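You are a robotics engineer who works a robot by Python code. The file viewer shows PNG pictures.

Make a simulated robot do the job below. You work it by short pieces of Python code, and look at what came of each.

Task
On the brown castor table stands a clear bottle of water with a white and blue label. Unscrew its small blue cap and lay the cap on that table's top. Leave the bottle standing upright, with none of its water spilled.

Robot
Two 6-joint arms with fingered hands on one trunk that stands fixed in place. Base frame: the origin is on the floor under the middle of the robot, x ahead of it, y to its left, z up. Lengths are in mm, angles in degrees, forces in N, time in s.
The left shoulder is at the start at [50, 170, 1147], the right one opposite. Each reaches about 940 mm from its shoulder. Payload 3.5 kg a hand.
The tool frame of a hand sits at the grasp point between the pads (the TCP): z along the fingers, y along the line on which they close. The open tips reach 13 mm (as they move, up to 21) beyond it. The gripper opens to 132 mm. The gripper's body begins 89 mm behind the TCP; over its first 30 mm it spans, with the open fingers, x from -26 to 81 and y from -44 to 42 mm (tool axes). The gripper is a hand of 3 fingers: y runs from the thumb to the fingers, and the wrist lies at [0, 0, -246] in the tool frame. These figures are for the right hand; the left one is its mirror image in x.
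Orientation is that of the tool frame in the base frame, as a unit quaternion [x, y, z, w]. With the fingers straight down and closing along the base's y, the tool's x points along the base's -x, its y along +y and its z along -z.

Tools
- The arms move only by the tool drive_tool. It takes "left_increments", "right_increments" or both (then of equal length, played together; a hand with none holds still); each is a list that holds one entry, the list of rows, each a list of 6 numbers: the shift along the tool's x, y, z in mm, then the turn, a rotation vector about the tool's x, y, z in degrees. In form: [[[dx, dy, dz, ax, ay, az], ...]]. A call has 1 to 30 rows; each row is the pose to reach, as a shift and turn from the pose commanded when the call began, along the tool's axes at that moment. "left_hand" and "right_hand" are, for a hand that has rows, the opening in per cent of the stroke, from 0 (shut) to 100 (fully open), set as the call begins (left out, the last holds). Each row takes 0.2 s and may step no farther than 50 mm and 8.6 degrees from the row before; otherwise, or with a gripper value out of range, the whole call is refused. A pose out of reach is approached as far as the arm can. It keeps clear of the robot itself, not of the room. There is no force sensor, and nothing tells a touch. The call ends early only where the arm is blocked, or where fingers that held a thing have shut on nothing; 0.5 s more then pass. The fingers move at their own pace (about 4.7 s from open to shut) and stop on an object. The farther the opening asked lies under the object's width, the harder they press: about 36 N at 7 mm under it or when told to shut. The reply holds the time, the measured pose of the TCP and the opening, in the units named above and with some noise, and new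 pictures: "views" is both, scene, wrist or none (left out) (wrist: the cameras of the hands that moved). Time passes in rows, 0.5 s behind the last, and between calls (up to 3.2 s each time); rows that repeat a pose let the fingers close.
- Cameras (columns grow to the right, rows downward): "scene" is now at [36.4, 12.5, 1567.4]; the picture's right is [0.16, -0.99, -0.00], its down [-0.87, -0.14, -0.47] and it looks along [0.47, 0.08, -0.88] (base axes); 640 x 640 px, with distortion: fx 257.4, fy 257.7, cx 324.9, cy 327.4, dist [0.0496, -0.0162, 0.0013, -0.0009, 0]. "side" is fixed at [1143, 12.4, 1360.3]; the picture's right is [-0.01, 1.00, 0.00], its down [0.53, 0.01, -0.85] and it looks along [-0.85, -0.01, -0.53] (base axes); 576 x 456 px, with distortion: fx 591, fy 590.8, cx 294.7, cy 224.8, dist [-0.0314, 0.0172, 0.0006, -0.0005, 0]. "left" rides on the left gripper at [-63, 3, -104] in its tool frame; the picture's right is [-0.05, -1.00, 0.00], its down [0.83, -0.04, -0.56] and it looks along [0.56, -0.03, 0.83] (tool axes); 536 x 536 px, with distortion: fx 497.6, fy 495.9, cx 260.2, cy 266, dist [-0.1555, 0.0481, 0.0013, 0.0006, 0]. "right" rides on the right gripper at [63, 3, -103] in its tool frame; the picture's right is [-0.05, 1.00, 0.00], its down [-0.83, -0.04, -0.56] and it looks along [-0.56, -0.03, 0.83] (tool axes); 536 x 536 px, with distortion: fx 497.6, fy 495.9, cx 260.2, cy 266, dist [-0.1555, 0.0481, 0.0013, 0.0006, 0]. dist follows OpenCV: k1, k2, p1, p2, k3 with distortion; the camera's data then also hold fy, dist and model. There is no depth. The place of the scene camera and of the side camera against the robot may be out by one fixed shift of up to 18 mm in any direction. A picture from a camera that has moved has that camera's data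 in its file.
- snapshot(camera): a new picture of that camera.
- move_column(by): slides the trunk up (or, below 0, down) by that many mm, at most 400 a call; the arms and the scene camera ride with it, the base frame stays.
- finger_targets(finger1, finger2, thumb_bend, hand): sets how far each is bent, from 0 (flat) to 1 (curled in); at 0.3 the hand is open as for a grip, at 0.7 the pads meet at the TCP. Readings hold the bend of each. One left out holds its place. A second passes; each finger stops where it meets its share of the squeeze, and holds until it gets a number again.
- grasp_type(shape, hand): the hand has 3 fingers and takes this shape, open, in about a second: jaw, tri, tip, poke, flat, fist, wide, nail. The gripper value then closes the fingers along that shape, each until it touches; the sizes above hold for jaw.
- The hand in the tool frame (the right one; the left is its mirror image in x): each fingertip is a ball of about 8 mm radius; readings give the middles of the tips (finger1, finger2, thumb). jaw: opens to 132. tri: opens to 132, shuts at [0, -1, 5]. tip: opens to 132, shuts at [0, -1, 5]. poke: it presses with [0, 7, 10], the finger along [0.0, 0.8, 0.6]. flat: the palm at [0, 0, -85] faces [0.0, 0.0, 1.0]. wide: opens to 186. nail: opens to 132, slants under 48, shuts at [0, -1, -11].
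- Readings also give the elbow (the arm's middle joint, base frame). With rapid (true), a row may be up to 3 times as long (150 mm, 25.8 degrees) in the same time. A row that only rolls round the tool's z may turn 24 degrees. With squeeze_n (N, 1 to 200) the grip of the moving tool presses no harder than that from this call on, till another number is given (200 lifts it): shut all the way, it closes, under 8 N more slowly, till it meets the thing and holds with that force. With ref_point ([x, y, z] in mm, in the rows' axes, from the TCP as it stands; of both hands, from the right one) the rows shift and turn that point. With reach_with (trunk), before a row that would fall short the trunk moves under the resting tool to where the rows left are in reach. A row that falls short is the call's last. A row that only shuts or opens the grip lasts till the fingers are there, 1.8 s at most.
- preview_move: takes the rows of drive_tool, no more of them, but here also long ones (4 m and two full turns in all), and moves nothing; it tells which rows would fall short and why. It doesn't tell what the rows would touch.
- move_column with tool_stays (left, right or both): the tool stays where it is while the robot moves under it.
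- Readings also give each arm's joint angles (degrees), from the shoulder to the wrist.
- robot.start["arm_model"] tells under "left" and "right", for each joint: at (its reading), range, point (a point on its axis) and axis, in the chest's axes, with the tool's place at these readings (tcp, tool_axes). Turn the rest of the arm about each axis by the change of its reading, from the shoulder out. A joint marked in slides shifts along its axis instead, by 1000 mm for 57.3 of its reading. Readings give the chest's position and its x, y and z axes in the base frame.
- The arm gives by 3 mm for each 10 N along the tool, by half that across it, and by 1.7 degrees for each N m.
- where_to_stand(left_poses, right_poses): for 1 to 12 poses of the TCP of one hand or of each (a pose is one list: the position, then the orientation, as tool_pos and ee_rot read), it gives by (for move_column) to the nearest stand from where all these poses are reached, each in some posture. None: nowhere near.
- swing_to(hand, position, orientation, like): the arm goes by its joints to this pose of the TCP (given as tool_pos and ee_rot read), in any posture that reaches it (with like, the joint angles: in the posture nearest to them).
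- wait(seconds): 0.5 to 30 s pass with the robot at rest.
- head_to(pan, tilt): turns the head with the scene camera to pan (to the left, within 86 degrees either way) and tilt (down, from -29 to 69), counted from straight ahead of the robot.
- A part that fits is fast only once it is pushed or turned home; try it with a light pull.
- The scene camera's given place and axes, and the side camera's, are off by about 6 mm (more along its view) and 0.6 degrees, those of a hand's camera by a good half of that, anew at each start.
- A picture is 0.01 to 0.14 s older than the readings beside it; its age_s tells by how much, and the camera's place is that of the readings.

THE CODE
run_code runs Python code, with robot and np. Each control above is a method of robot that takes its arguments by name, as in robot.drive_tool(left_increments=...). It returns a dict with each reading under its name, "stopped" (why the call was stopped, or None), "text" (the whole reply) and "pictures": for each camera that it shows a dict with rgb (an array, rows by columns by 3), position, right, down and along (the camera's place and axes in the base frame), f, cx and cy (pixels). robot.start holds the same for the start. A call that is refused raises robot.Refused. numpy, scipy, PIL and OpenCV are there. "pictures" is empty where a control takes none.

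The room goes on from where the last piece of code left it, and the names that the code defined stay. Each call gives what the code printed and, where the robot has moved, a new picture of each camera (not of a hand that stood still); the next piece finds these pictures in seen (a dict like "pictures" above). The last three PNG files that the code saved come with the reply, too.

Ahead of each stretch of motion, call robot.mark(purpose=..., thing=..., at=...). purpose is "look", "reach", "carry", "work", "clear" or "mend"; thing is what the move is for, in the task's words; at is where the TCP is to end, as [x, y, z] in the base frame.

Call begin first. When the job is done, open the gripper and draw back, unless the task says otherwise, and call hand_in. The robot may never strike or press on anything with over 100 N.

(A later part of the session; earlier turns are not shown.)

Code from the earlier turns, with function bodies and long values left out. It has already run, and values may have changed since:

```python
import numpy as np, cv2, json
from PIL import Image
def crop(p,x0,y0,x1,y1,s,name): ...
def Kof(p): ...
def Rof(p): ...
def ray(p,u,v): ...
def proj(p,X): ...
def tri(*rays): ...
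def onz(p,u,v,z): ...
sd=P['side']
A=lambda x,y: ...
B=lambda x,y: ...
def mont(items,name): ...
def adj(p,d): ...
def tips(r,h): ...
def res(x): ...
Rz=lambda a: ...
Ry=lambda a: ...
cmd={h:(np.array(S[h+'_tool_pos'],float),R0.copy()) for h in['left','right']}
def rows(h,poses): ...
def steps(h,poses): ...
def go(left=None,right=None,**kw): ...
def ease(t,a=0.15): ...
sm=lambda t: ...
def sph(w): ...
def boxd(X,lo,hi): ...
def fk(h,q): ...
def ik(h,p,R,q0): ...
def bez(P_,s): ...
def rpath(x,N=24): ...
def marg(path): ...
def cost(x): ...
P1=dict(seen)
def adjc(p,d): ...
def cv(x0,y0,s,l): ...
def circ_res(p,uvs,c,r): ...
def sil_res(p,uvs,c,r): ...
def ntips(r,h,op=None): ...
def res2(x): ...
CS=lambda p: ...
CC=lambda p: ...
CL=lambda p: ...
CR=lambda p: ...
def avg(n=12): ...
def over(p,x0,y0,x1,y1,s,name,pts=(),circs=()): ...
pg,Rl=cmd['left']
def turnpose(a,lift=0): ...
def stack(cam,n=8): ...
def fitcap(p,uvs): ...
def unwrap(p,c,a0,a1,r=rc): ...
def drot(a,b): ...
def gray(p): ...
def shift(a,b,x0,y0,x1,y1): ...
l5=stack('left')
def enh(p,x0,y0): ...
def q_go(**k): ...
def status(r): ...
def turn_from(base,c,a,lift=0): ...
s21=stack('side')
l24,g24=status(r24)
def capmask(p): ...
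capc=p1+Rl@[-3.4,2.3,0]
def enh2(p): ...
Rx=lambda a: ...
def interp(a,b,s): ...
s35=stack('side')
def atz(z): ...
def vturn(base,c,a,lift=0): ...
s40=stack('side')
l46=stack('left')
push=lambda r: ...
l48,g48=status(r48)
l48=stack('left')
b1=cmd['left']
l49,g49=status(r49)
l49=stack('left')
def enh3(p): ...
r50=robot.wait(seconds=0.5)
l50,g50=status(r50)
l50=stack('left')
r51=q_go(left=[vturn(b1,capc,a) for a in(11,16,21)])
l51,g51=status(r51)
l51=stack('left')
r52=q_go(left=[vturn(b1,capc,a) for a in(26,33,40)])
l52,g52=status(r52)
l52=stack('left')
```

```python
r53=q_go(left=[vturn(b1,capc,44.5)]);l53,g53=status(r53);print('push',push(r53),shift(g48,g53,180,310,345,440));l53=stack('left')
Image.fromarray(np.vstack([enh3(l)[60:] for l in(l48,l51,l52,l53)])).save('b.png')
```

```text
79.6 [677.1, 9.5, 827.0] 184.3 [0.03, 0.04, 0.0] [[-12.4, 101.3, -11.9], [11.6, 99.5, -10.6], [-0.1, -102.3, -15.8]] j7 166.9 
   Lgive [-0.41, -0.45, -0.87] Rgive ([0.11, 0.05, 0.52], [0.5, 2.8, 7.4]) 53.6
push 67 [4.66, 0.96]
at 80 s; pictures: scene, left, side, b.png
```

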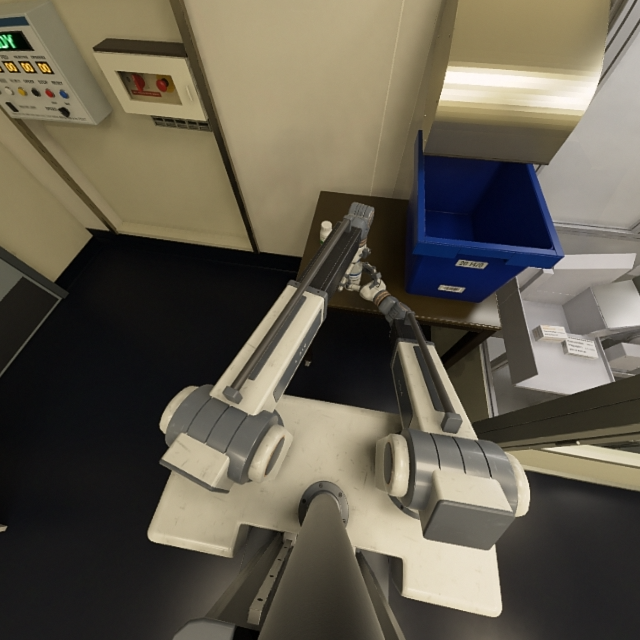

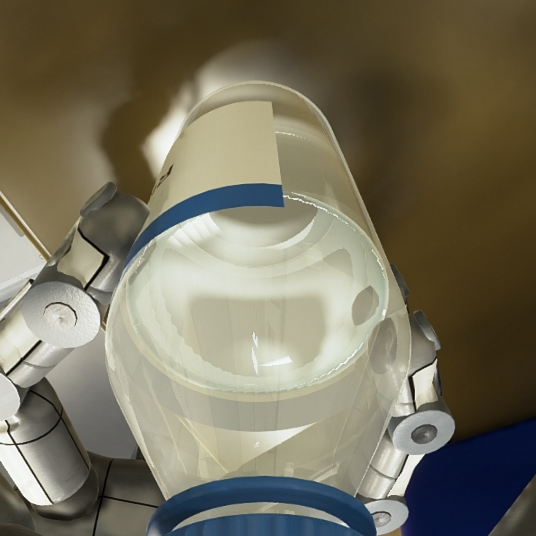

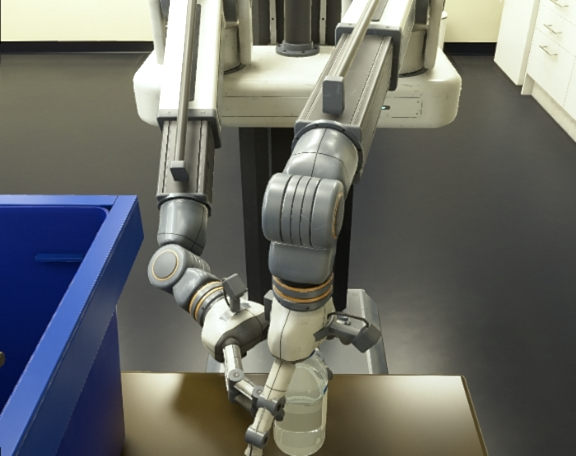

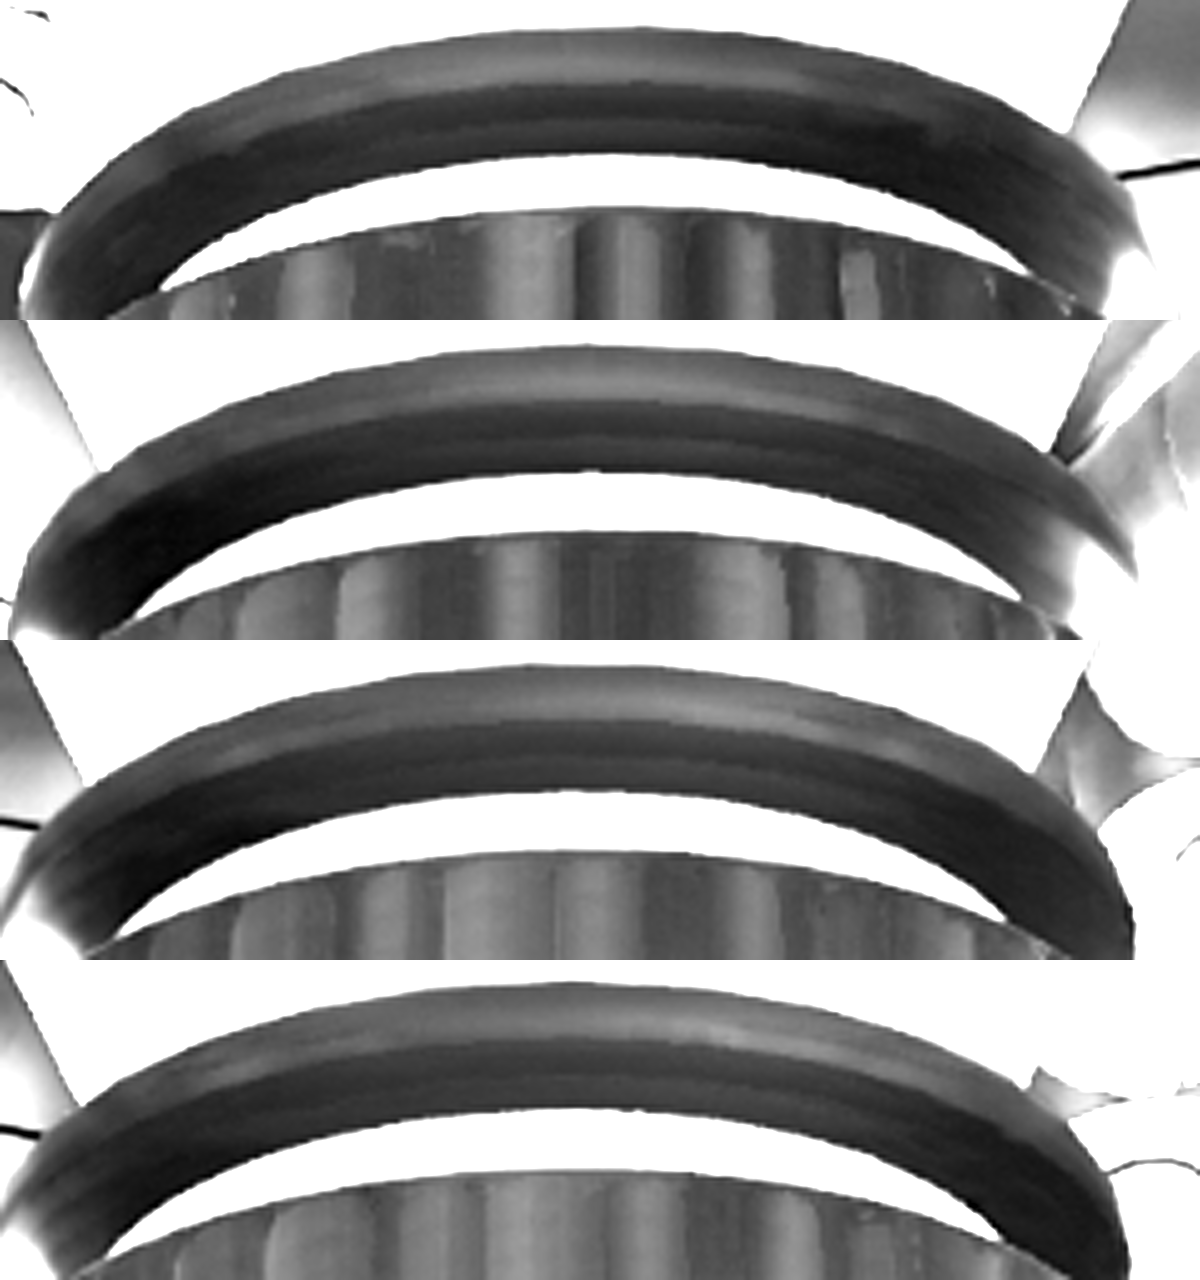

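```python
prev=l53
for a in(45.3,46.1):
    r54=q_go(left=[vturn(b1,capc,a)]);l54,g54=status(r54);l54=stack('left')
    print('ribs',shift(prev,l54,215,518,320,535),'label edge',shift(prev,l54,255,120,300,200),'table edge',shift(prev,l54,440,400,520,460),'R label',shift(g48,g54,180,310,345,440));prev=l54
```

```text
80.0 [677.5, 9.9, 827.0] 184.3 [0.03, 0.04, 0.0] [[-12.4, 101.3, -11.9], [11.6, 99.5, -10.6], [-0.1, -102.3, -15.8]] j7 167.8 
   Lgive [-0.14, -0.78, -0.94] Rgive ([0.11, 0.05, 0.53], [0.5, 2.7, 7.4]) 53.6
ribs [0.9, 0.84] label edge [1.22, 1.47] table edge [-2.84, 2.63] R label [4.71, 1.02]
80.6 [677.2, 9.9, 827.0] 184.3 [0.03, 0.04, 0.0] [[-12.4, 101.3, -11.9], [11.6, 99.5, -10.6], [-0.1, -102.3, -15.8]] j7 168.6 
   Lgive [-0.1, -0.6, -0.97] Rgive ([0.11, 0.05, 0.54], [0.5, 2.7, 7.4]) 53.6
ribs [1.51, 0.88] label edge [2.98, -0.0] table edge [-1.57, 1.7] R label [4.73, 1.08]
at 81 s; pictures: scene, side
```

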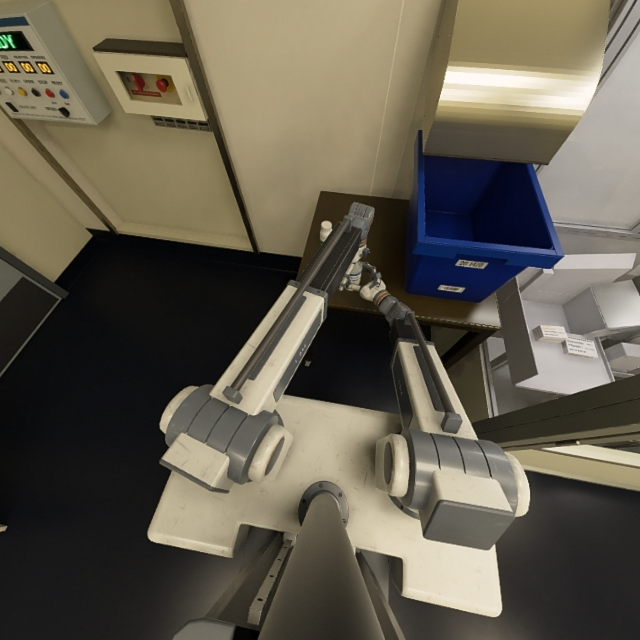

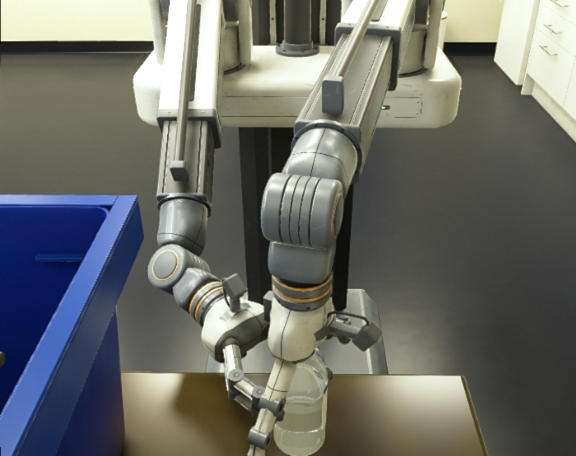

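```python
robot.mark(purpose='mend',thing='small blue cap',at=[676,10,842])
r55=q_go(left=[atz(z) for z in(810,818,826,833,838)]);l55,g55=status(r55);l55=stack('left')
def prof(p,cx,y0,y1,hw=4):
    im=np.asarray(p['rgb']).astype(float)[y0:y1,cx-hw:cx+hw+1].mean(1);return im
for n,p_,cx in(('start',sd,296),('P1',P1['side'],296),('s21',s21,300),('s35',s35,300),('s40',s40,300)):
    v=prof(p_,cx,321,364,2);print(n,'R',v[:,0].round().astype(int).tolist());print('    B-R',(v[:,2]-v[:,0]).round().astype(int).tolist())
mont([(l46,150,376,250,160,3),(l55,140,376,250,160,3)],'a.png')
```

```text
82.7 [676.7, 9.4, 839.6] 184.3 [0.03, 0.04, 0.0] [[-12.4, 101.3, -11.9], [11.6, 99.5, -10.6], [-0.1, -102.3, -15.8]] j7 169.5 
   Lgive [0.03, 0.2, -0.27] Rgive ([0.15, 0.05, 0.03], [-0.3, 2.1, 8.7]) 53.6
start R [76, 85, 74, 72, 128, 155, 148, 145, 144, 144, 144, 143, 143, 143, 143, 143, 143, 143, 143, 142, 142, 143, 142, 143, 134, 64, 29, 29, 32, 31, 30, 30, 29, 30, 32, 37, 40, 20, 15, 47, 115, 124, 137]
    B-R [5, 5, 9, 22, 47, 72, 86, 90, 90, 89, 89, 89, 89, 89, 89, 90, 89, 90, 89, 89, 89, 89, 90, 90, 88, 80, 69, 62, 59, 59, 59, 60, 60, 60, 57, 52, 47, 42, 34, 17, -1, -13, -19]
P1 R [121, 143, 145, 133, 142, 155, 147, 144, 144, 142, 141, 142, 141, 141, 140, 140, 139, 138, 136, 136, 134, 134, 132, 130, 120, 56, 30, 30, 32, 31, 30, 30, 30, 31, 32, 39, 42, 20, 17, 47, 115, 124, 136]
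    B-R [-1, -3, 0, 14, 42, 70, 85, 88, 89, 89, 89, 88, 87, 87, 86, 85, 85, 85, 83, 83, 82, 81, 81, 81, 77, 70, 63, 60, 59, 59, 59, 59, 59, 59, 56, 50, 44, 40, 32, 16, -2, -13, -19]
s21 R [75, 85, 73, 50, 48, 100, 117, 112, 110, 109, 107, 105, 104, 102, 100, 98, 96, 93, 90, 88, 86, 84, 82, 80, 78, 67, 33, 24, 27, 27, 26, 26, 26, 27, 27, 30, 40, 32, 14, 28, 79, 115, 128]
    B-R [5, 5, 6, 12, 28, 46, 59, 65, 66, 67, 68, 69, 70, 71, 72, 73, 75, 76, 77, 79, 80, 81, 82, 84, 83, 79, 71, 64, 60, 59, 59, 60, 59, 59, 57, 52, 45, 39, 34, 26, 11, -6, -17]
s35 R [74, 83, 72, 69, 117, 144, 136, 133, 132, 132, 131, 131, 132, 133, 131, 124, 116, 110, 103, 100, 97, 95, 94, 98, 95, 44, 27, 28, 28, 27, 27, 27, 27, 27, 29, 36, 40, 18, 14, 48, 116, 125, 138]
    B-R [5, 5, 9, 22, 47, 71, 85, 88, 89, 88, 88, 87, 86, 81, 72, 61, 50, 42, 38, 35, 35, 37, 41, 47, 50, 48, 47, 47, 49, 51, 52, 53, 54, 54, 52, 47, 41, 36, 29, 14, -2, -13, -20]
s40 R [92, 97, 88, 82, 117, 133, 133, 132, 134, 126, 114, 112, 82, 69, 67, 66, 63, 56, 53, 68, 92, 100, 106, 112, 108, 73, 38, 28, 25, 24, 25, 27, 28, 28, 30, 36, 36, 17, 47, 96, 119, 132, 152]
    B-R [0, 1, 8, 24, 43, 59, 66, 64, 51, 28, 5, -8, -11, -11, -10, -10, -10, -11, -13, -17, -22, -26, -29, -29, -23, -8, 13, 32, 43, 48, 50, 52, 54, 54, 51, 44, 36, 31, 22, 7, -8, -18, -23]
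at 83 s; pictures: scene, left, side, a.png
```

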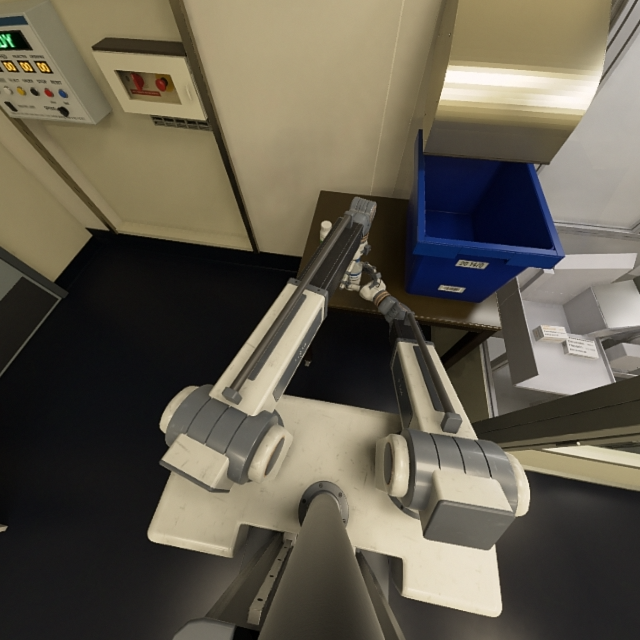

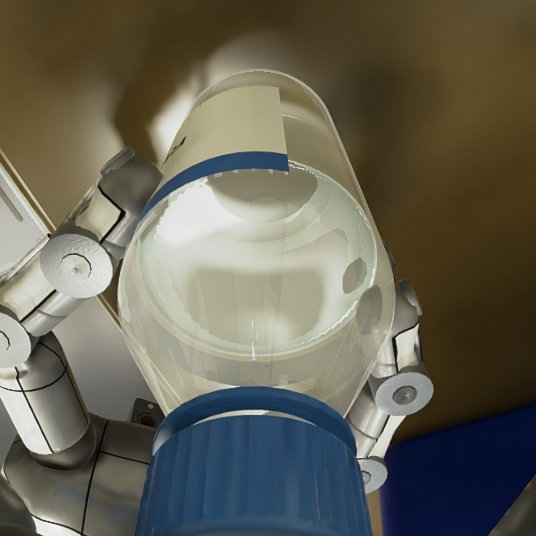

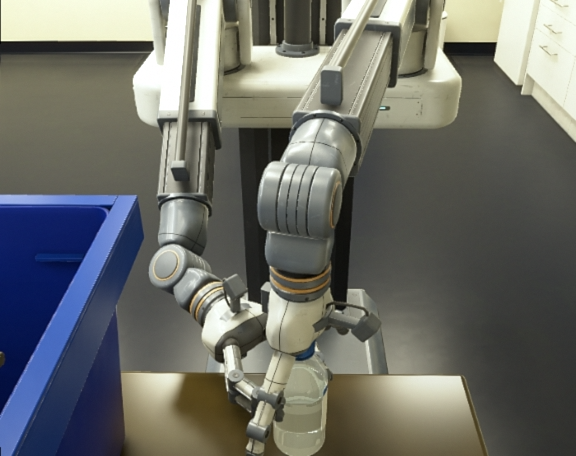

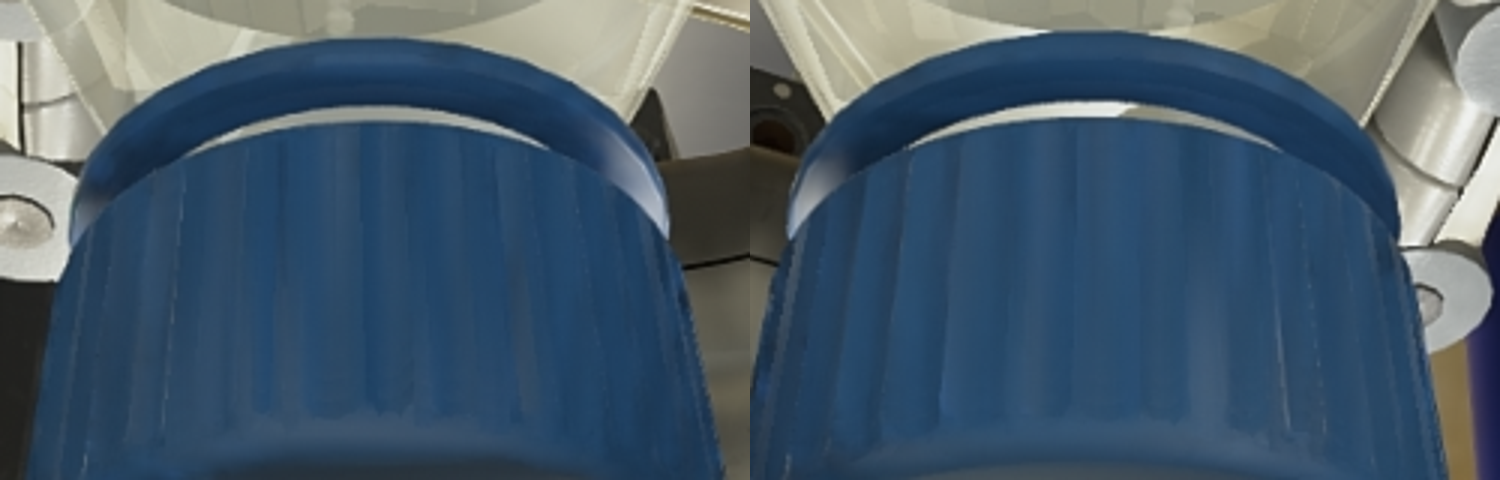

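```python
robot.mark(purpose='mend',thing='small blue cap',at=[677,9,916])
R5=Rz(290)@Rl;pB=capc-R5@[-1.8,2.0,0];pB[2]=914.5;a0_=cmd['left']
r56=q_go(left=[interp(a0_,(pB,R5),ease(i/7,.2)) for i in range(1,8)]);status(r56)
r57=robot.grasp_type(shape='tri',hand='left');status(r57)
r58=q_go(left=[cmd['left']]*2,left_hand=34);l58,g58=status(r58);print(capmask(l58))
```

```text
84.4 [673.4, 8.4, 917.1] 184.3 [0.03, 0.04, 0.0] [[-12.4, 101.3, -11.9], [11.6, 99.5, -10.6], [-0.1, -102.3, -15.8]] j7 128.8 
   Lgive [0.18, 0.16, -0.07] Rgive ([0.16, 0.03, 0.03], [-0.4, 2.1, 8.6]) 53.6
85.3 [673.4, 8.4, 916.6] 131.8 [0.29, 0.29, 0.19] [[-11.7, 74.7, 5.5], [12.1, 74.6, 4.9], [-0.9, -75.1, 3.8]] j7 128.9 
   Lgive [0.18, 0.18, 0.01] Rgive ([0.16, 0.03, 0.03], [-0.4, 2.1, 8.6]) 53.6
87.8 [673.5, 8.4, 916.6] 44.4 [0.57, 0.57, 0.57] [[-11.7, 29.9, 4.8], [11.1, 29.9, 4.9], [-0.2, -31.2, 3.2]] j7 128.9 
   Lgive [0.18, 0.18, 0.02] Rgive ([0.17, 0.02, 0.03], [-0.4, 2.1, 8.6]) 53.6
[198 165 128 125]
at 88 s; pictures: scene, left, side
```

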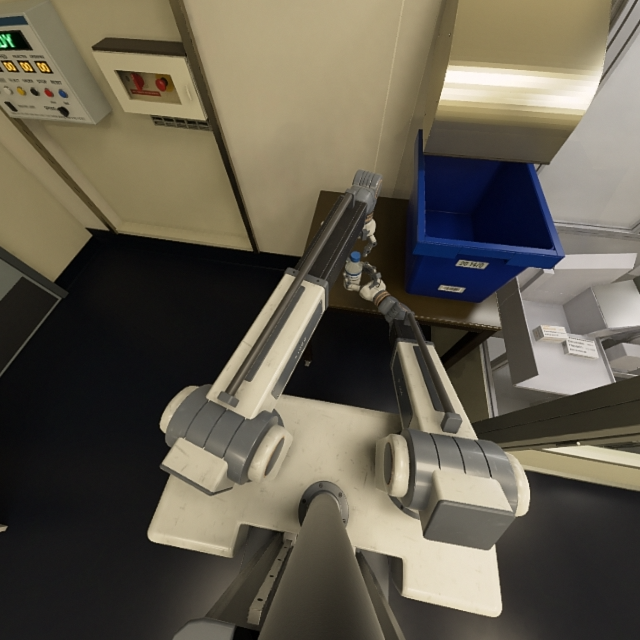

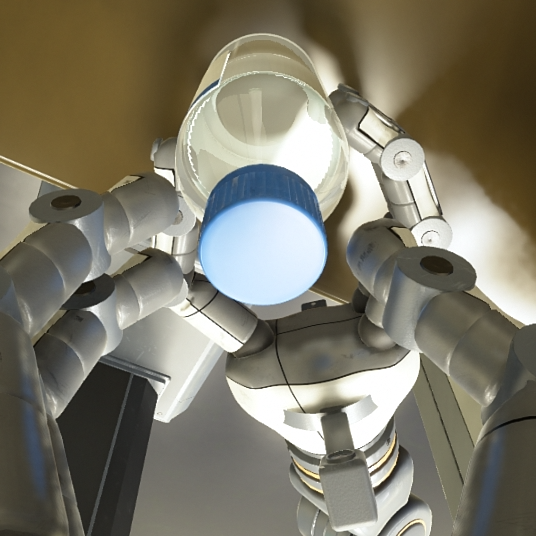

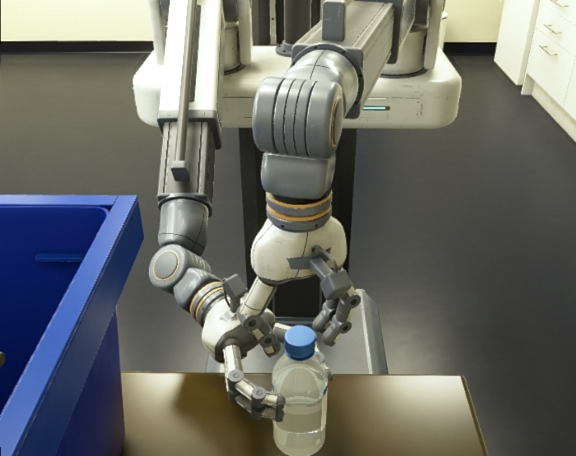

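```python
p,R=cmd['left'];r59=q_go(left=[(p+R@[1.6,-2,0],R)],squeeze_n=12);l59,_=status(r59)
r60=q_go(left=[cmd['left']],left_hand=0,squeeze_n=12);l60,_=status(r60)
z0=cmd['left'][0][2];zc0=l59['position'][2]
def ax(l):return 'push %.0f N, sunk %.1f'%((l['position'][2]-zc0-(cmd['left'][0][2]-z0))/.3,zc0-l['position'][2])
print(ax(l60))
r61=q_go(left=[atz(z0-d) for d in(2,4,6,8)]);l61,_=status(r61);print(ax(l61))
mont([(l,130,130,270,220,2) for l in(l59,l60,l61)],'b.png')
```

```text
88.4 [674.3, 4.9, 917.0] 45.1 [0.57, 0.57, 0.56] [[-11.7, 29.9, 4.8], [11.1, 29.9, 4.9], [0.4, -31.5, 3.9]] j7 129.1 
   Lgive [0.07, 0.17, 0.05] Rgive ([0.17, 0.03, 0.03], [-0.4, 2.1, 8.6]) 53.6
90.5 [674.2, 5.0, 916.7] 26.1 [0.61, 0.63, 0.62] [[-11.9, 21.9, 4.9], [11.5, 19.0, 3.9], [-0.1, -20.7, 4.0]] j7 129.0 
   Lgive [0.08, 0.17, 0.05] Rgive ([0.17, 0.03, 0.0], [-0.2, 1.9, 8.6]) 53.6
push -1 N, sunk 0.2
91.6 [674.0, 5.3, 914.6] 26.9 [0.62, 0.64, 0.62] [[-11.9, 21.9, 4.9], [11.7, 19.6, 4.2], [-0.1, -20.9, 1.9]] j7 129.1 
   Lgive [0.19, 0.01, -0.05] Rgive ([0.16, 0.02, -0.01], [-0.3, 1.8, 8.7]) 53.6
push 12 N, sunk 4.4
at 92 s; pictures: scene, left, side, b.png
```

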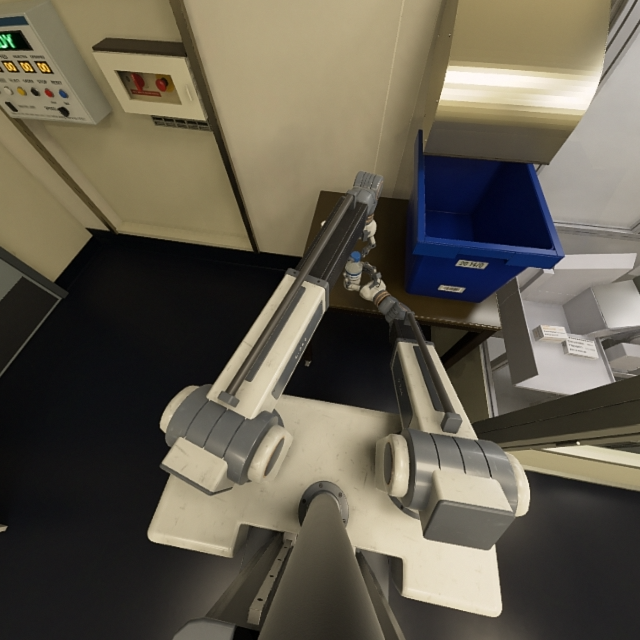

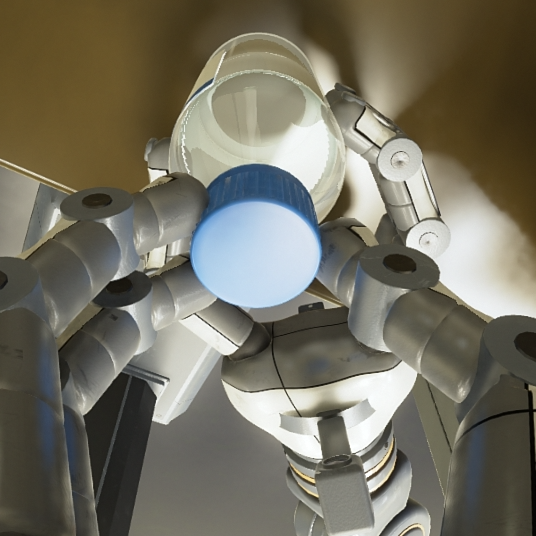

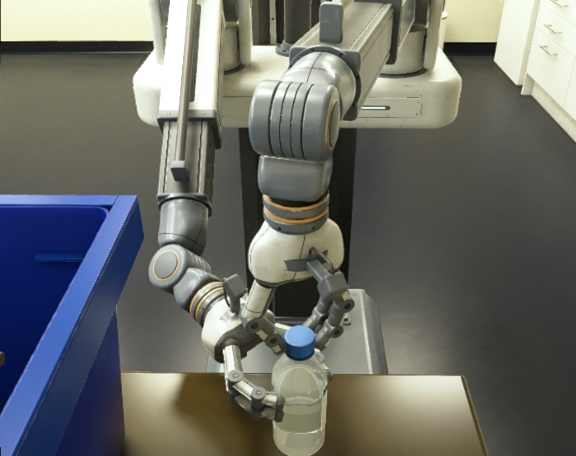

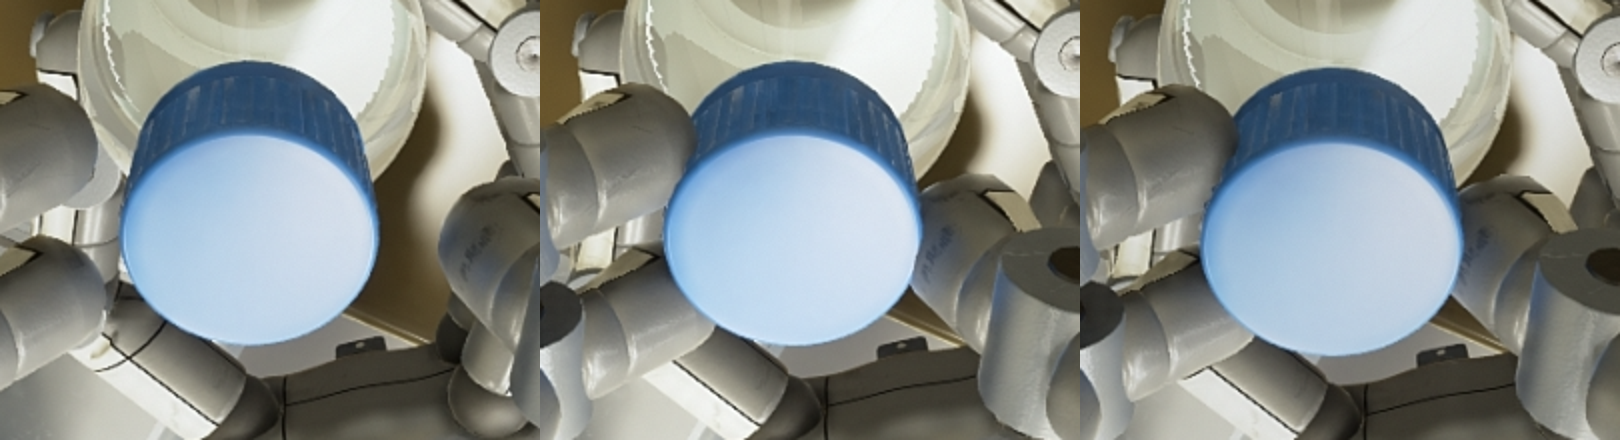

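```python
r62=q_go(left=[atz(z0-d) for d in(10,12,13)]);l62,_=status(r62);print(ax(l62),push(r62))
for l in(l60,l61,l62):print(shift(l59,l,225,158,290,180))
mont([(l,130,130,270,220,2) for l in(l60,l61,l62)],'b.png')
```

```text
92.4 [673.2, 4.7, 912.3] 28.2 [0.62, 0.64, 0.62] [[-11.9, 21.9, 4.9], [11.7, 19.6, 4.2], [-0.1, -20.9, 1.9]] j7 129.1 
   Lgive [0.32, -0.06, 0.01] Rgive ([0.15, 0.01, -0.02], [-0.3, 1.8, 8.7]) 53.6
push 31 N, sunk 3.6 28
[1.73, 0.03]
[1.25, 3.17]
[0.86, 4.98]
at 92 s; pictures: scene, side, b.png
```

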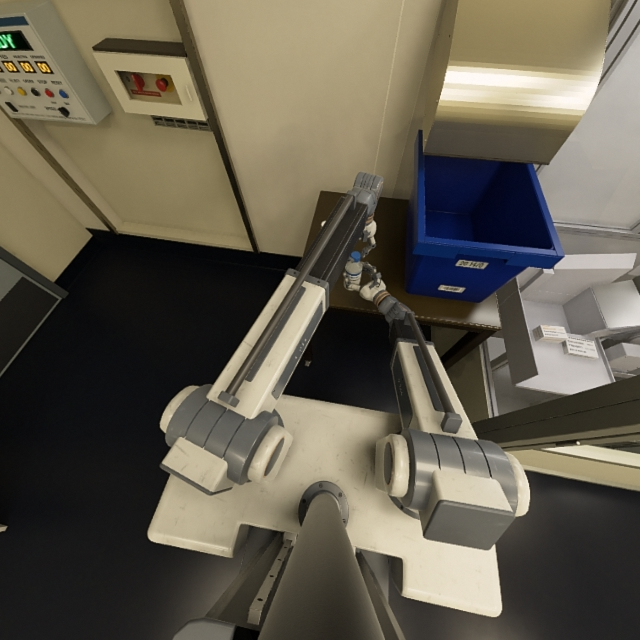

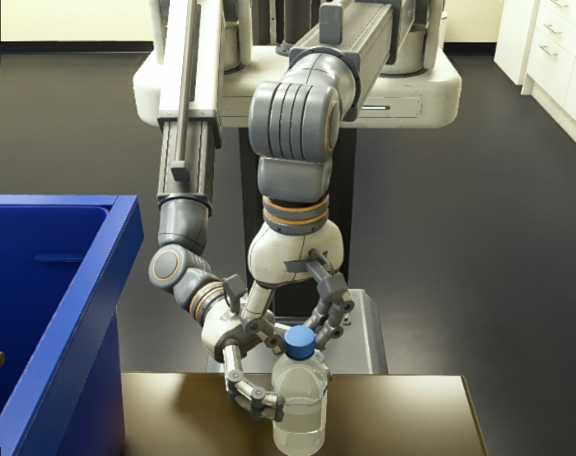

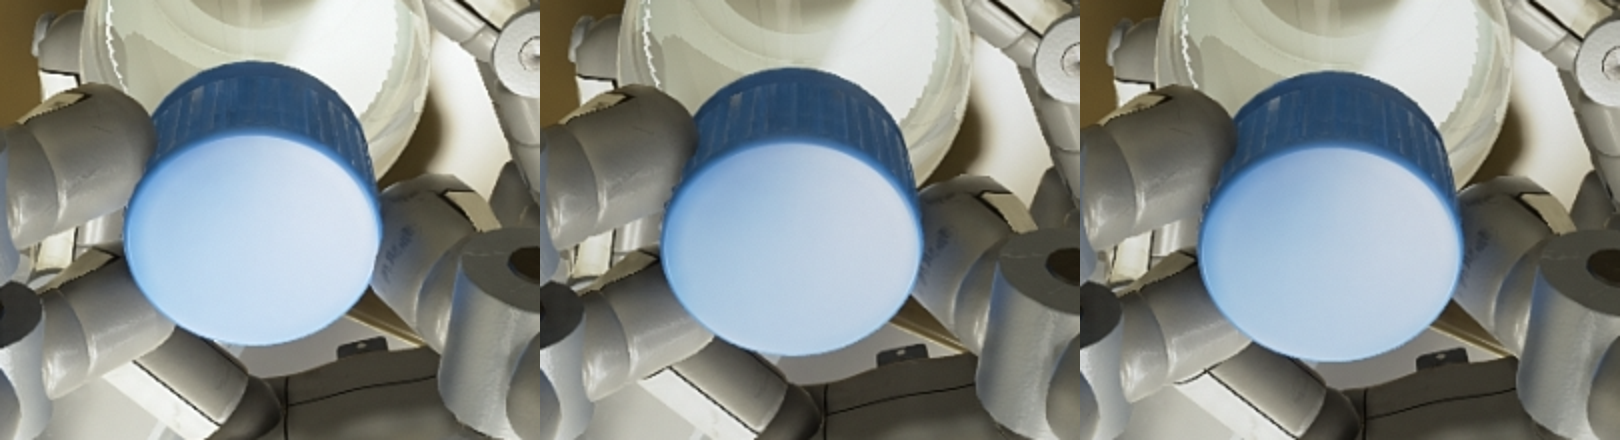

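```python
def trk(a,b):return 'f1',shift(a,b,150,170,200,195),'f2',shift(a,b,160,275,200,312),'th',shift(a,b,335,215,378,250),'thjoint',shift(a,b,375,248,425,280),'cap',shift(a,b,225,158,290,182)
r63=q_go(left=[atz(z0-d) for d in(9,5,1.5)]);_=status(r63);l63=stack('left');print(trk(l60,l63))
LS=[l63]
for n in(20,28,200):
    r=q_go(left=[cmd['left']],left_hand=0,squeeze_n=n);_=status(r);l=stack('left');print(n,trk(l63,l));LS.append(l)
mont([(l,130,130,270,220,2) for l in(LS[0],LS[1],LS[3])],'b.png')
```

```text
93.5 [674.5, 4.3, 916.0] 26.9 [0.61, 0.63, 0.62] [[-11.9, 21.9, 4.9], [12.2, 18.6, 5.7], [-0.1, -20.9, 1.9]] j7 129.1 
   Lgive [0.21, 0.22, 0.02] Rgive ([0.18, 0.06, -0.0], [0.0, 1.6, 8.7]) 53.6
('f1', [-0.66, 0.32], 'f2', [-0.37, 0.56], 'th', [-0.34, 0.62], 'thjoint', [-0.16, 0.6], 'cap', [-0.62, 1.11])
93.9 [674.5, 4.2, 916.1] 26.2 [0.61, 0.64, 0.63] [[-11.9, 21.9, 4.9], [12.2, 18.6, 5.7], [-0.1, -20.9, 1.9]] j7 129.1 
   Lgive [0.18, 0.23, 0.02] Rgive ([0.19, 0.06, -0.01], [0.0, 1.7, 8.7]) 53.6
20 ('f1', [0.05, 0.02], 'f2', [1.08, 0.29], 'th', [-1.1, -0.0], 'thjoint', [-1.71, -0.23], 'cap', [-0.34, -0.59])
94.6 [674.4, 4.2, 916.1] 25.1 [0.62, 0.64, 0.63] [[-11.9, 21.9, 4.9], [12.2, 18.6, 5.7], [-0.1, -17.9, 2.7]] j7 129.0 
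   Lgive [0.2, 0.21, -0.04] Rgive ([0.18, 0.05, 0.03], [0.1, 1.7, 8.7]) 53.6
28 ('f1', [0.47, -0.13], 'f2', [2.27, 0.7], 'th', [-2.22, 0.48], 'thjoint', [-3.62, -0.25], 'cap', [-0.4, -1.31])
95.0 [674.4, 4.1, 915.7] 25.0 [0.62, 0.64, 0.63] [[-11.9, 21.9, 4.9], [11.7, 17.8, 4.1], [-0.1, -17.9, 2.7]] j7 129.0 
   Lgive [0.25, 0.24, -0.07] Rgive ([0.25, -0.0, 0.11], [1.8, 2.8, 7.4]) 53.6
200 ('f1', [0.56, 0.07], 'f2', [3.6, 1.89], 'th', [-5.11, 1.29], 'thjoint', [-6.23, 0.11], 'cap', [-1.08, -2.18])
at 95 s; pictures: scene, left, side, b.png
```

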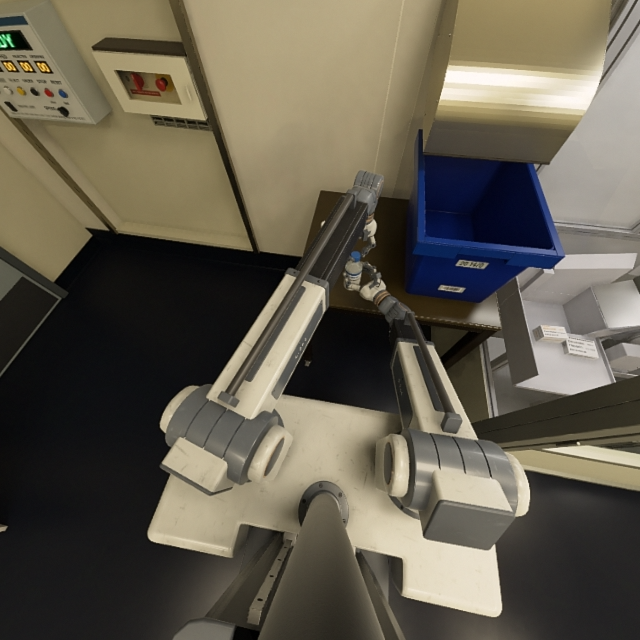

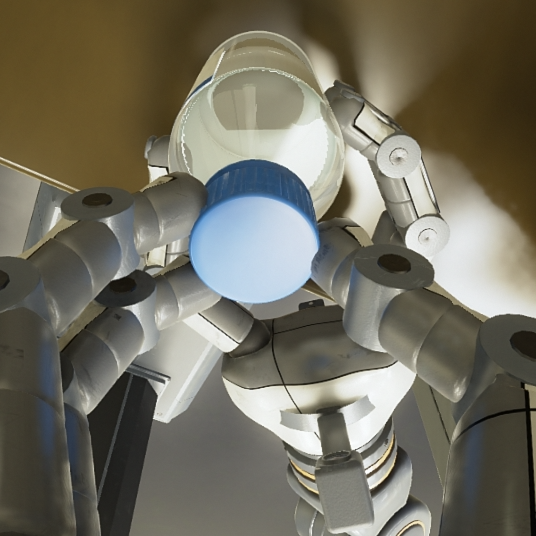

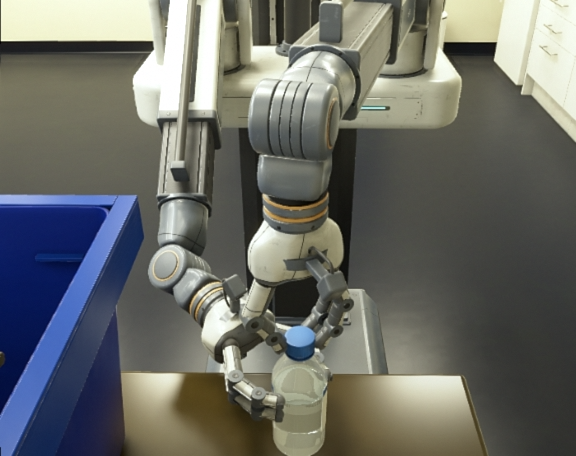

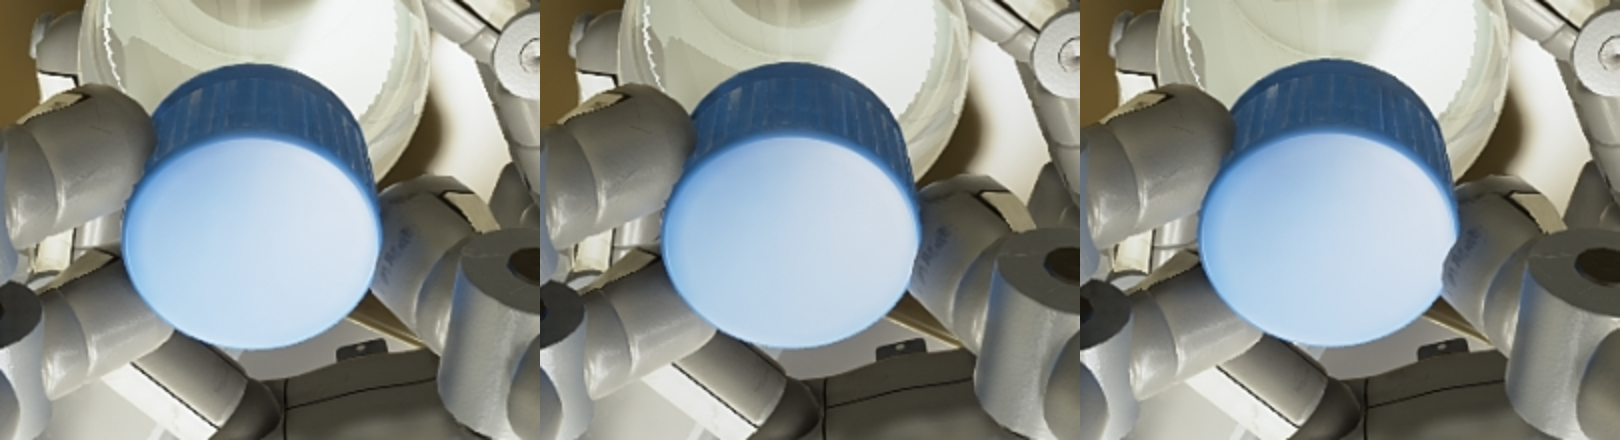

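```python
robot.mark(purpose='mend',thing='small blue cap',at=[679,9,914])
ra=q_go(left=[cmd['left']],left_hand=36);status(ra)
p0,Rp=cmd['left'];pB=capc-Rl@[-0.7,2.3,0];pB[2]=911.5
path=[((p0+pB)/2,Rz(286)@Rl),(pB,Rz(278)@Rl)]+[(pB,Rz(a)@Rl) for a in list(np.linspace(260,26,11))+[8,0]]
r64=q_go(left=path);l64,g64=status(r64);l64=stack('left',16);print(capmask(l64),r64['left_shape'])
def mott(p):
    x,y,w,h=capmask(p);g=np.asarray(p['rgb']).astype(np.float32)[y-4:y+150,x-4:x+138].mean(2);g=cv2.GaussianBlur(g,(0,0),1.2)-cv2.GaussianBlur(g,(0,0),6)
    return cv2.resize(np.clip(128+g*60,0,255).astype(np.uint8),None,fx=4,fy=4,interpolation=cv2.INTER_CUBIC)
Image.fromarray(np.hstack([mott(l5),mott(l64)])).save('a.png')
Image.fromarray(np.vstack([enh2(l) for l in(l24,l64)])).save('b.png');print(shift(g24,g64,180,310,345,440))
```

```text
96.5 [674.7, 4.1, 916.0] 46.9 [0.56, 0.55, 0.56] [[-12.0, 31.9, 5.0], [11.9, 32.1, 6.1], [0.6, -33.1, 3.6]] j7 129.1 
   Lgive [0.16, 0.21, 0.04] Rgive ([0.23, -0.03, 0.05], [1.5, 2.8, 7.3]) 53.6
99.9 [678.5, 9.5, 912.1] 46.5 [0.56, 0.55, 0.56] [[-12.0, 31.9, 5.0], [11.9, 32.1, 6.1], [0.6, -32.2, 3.8]] j7 -161.6 
   Lgive [-0.05, -0.17, -0.2] Rgive ([0.23, -0.03, 0.03], [1.5, 2.8, 7.3]) 53.6
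[187 176 131 143] tri
[-4.17, 0.83]
at 100 s; pictures: scene, left, side, a.png, b.png
```

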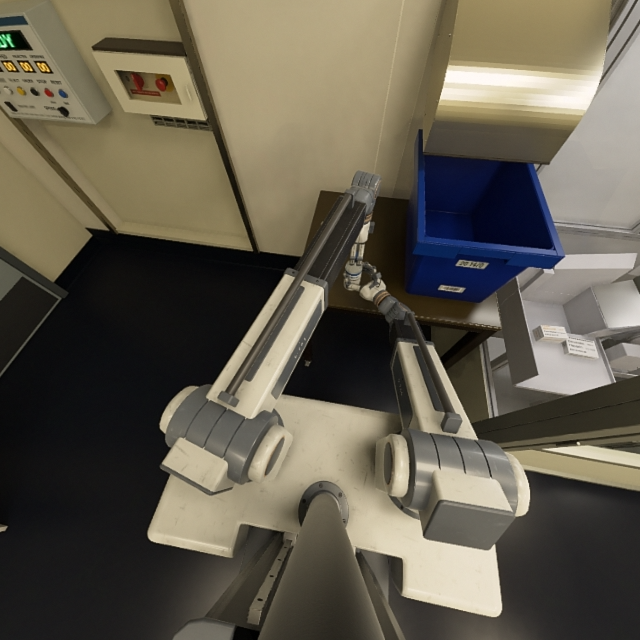

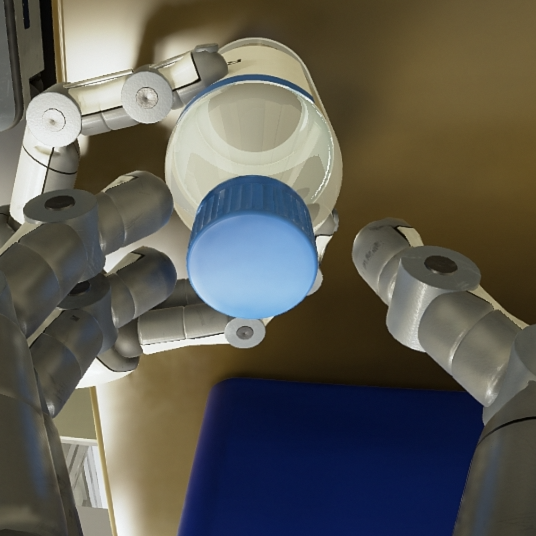

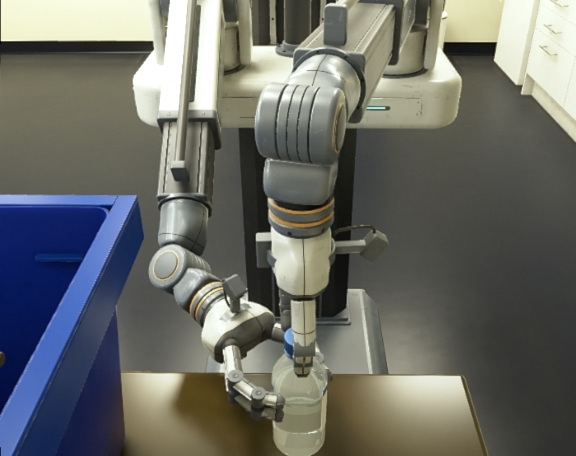

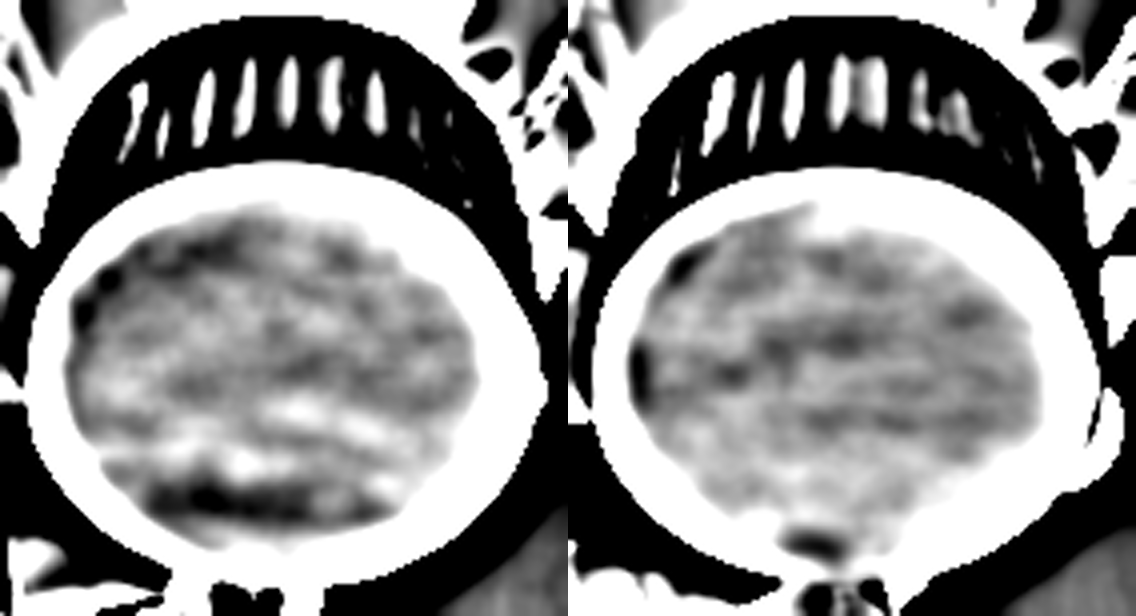

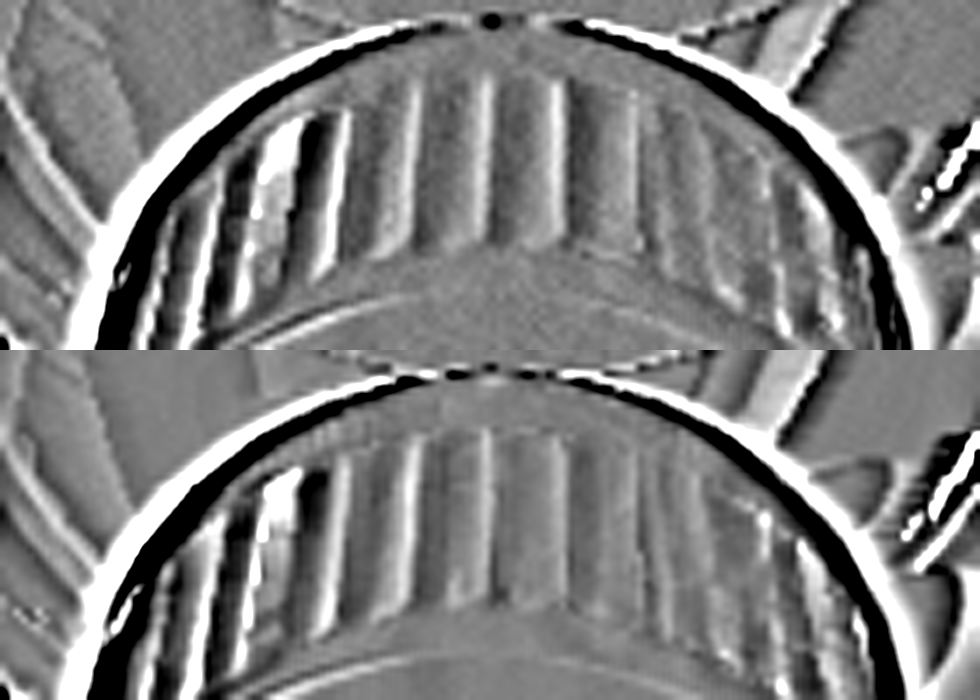

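```python
robot.mark(purpose='work',thing='small blue cap',at=[678,7,914])
p,R=cmd['left'];r65=q_go(left=[(p+R@[1.9,0.5,0],R)]);l65,g65=status(r65);print(capmask(l65))
r66=q_go(left=[cmd['left']]*3,left_hand=14);l66,g66=status(r66);print(capmask(l66))
b2=cmd['left'];cc_=[-1.0,2.3,0];LOG=[l66]
def step(a,dx=0):
    p,R=turn_from(b2,cc_,a);r=q_go(left=[(p+R@[dx,0,0],R)]);l,g=status(r);LOG.append(l)
    print('   angle',a,'cap',capmask(l),'T %.2f'%(drot(g66,g)[0][2]/1.7));return r
step(6);step(12)
Image.fromarray(np.vstack([enh2(l) for l in LOG[-3:]])).save('b.png')
```

```text
100.4 [677.0, 6.8, 914.6] 46.5 [0.56, 0.55, 0.56] [[-12.0, 31.9, 5.0], [11.9, 32.1, 6.1], [0.6, -32.2, 3.8]] j7 -161.5 
   Lgive [0.03, -0.18, -0.21] Rgive ([0.24, -0.03, 0.03], [1.4, 2.8, 7.3]) 53.6
[188 169 132 144]
102.4 [678.1, 7.5, 912.4] 26.7 [0.62, 0.64, 0.63] [[-11.5, 20.9, 4.2], [11.9, 18.7, 3.9], [-0.7, -19.0, 2.9]] j7 -161.6 
   Lgive [-0.02, -0.02, -0.27] Rgive ([0.21, -0.07, 0.16], [1.5, 3.1, 7.4]) 53.6
[188 170 133 145]
102.9 [678.0, 7.5, 912.5] 26.8 [0.62, 0.64, 0.63] [[-11.5, 20.9, 4.2], [11.9, 18.7, 3.9], [-0.7, -19.0, 2.9]] j7 -156.2 
   Lgive [0.01, 0.23, -0.85] Rgive ([0.16, -0.02, 0.48], [1.7, 1.3, 8.6]) 53.6
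   angle 6 cap [187 170 133 145] T 0.19
103.4 [677.7, 6.2, 913.4] 26.4 [0.62, 0.64, 0.63] [[-12.1, 20.9, 5.1], [11.9, 18.7, 3.9], [-0.7, -19.0, 2.9]] j7 -150.1 
   Lgive [0.09, -0.08, -1.06] Rgive ([0.08, 0.0, 0.85], [1.1, 2.3, 7.8]) 53.6
   angle 12 cap [188 167 132 145] T 0.41
at 103 s; pictures: scene, left, side, b.png
```

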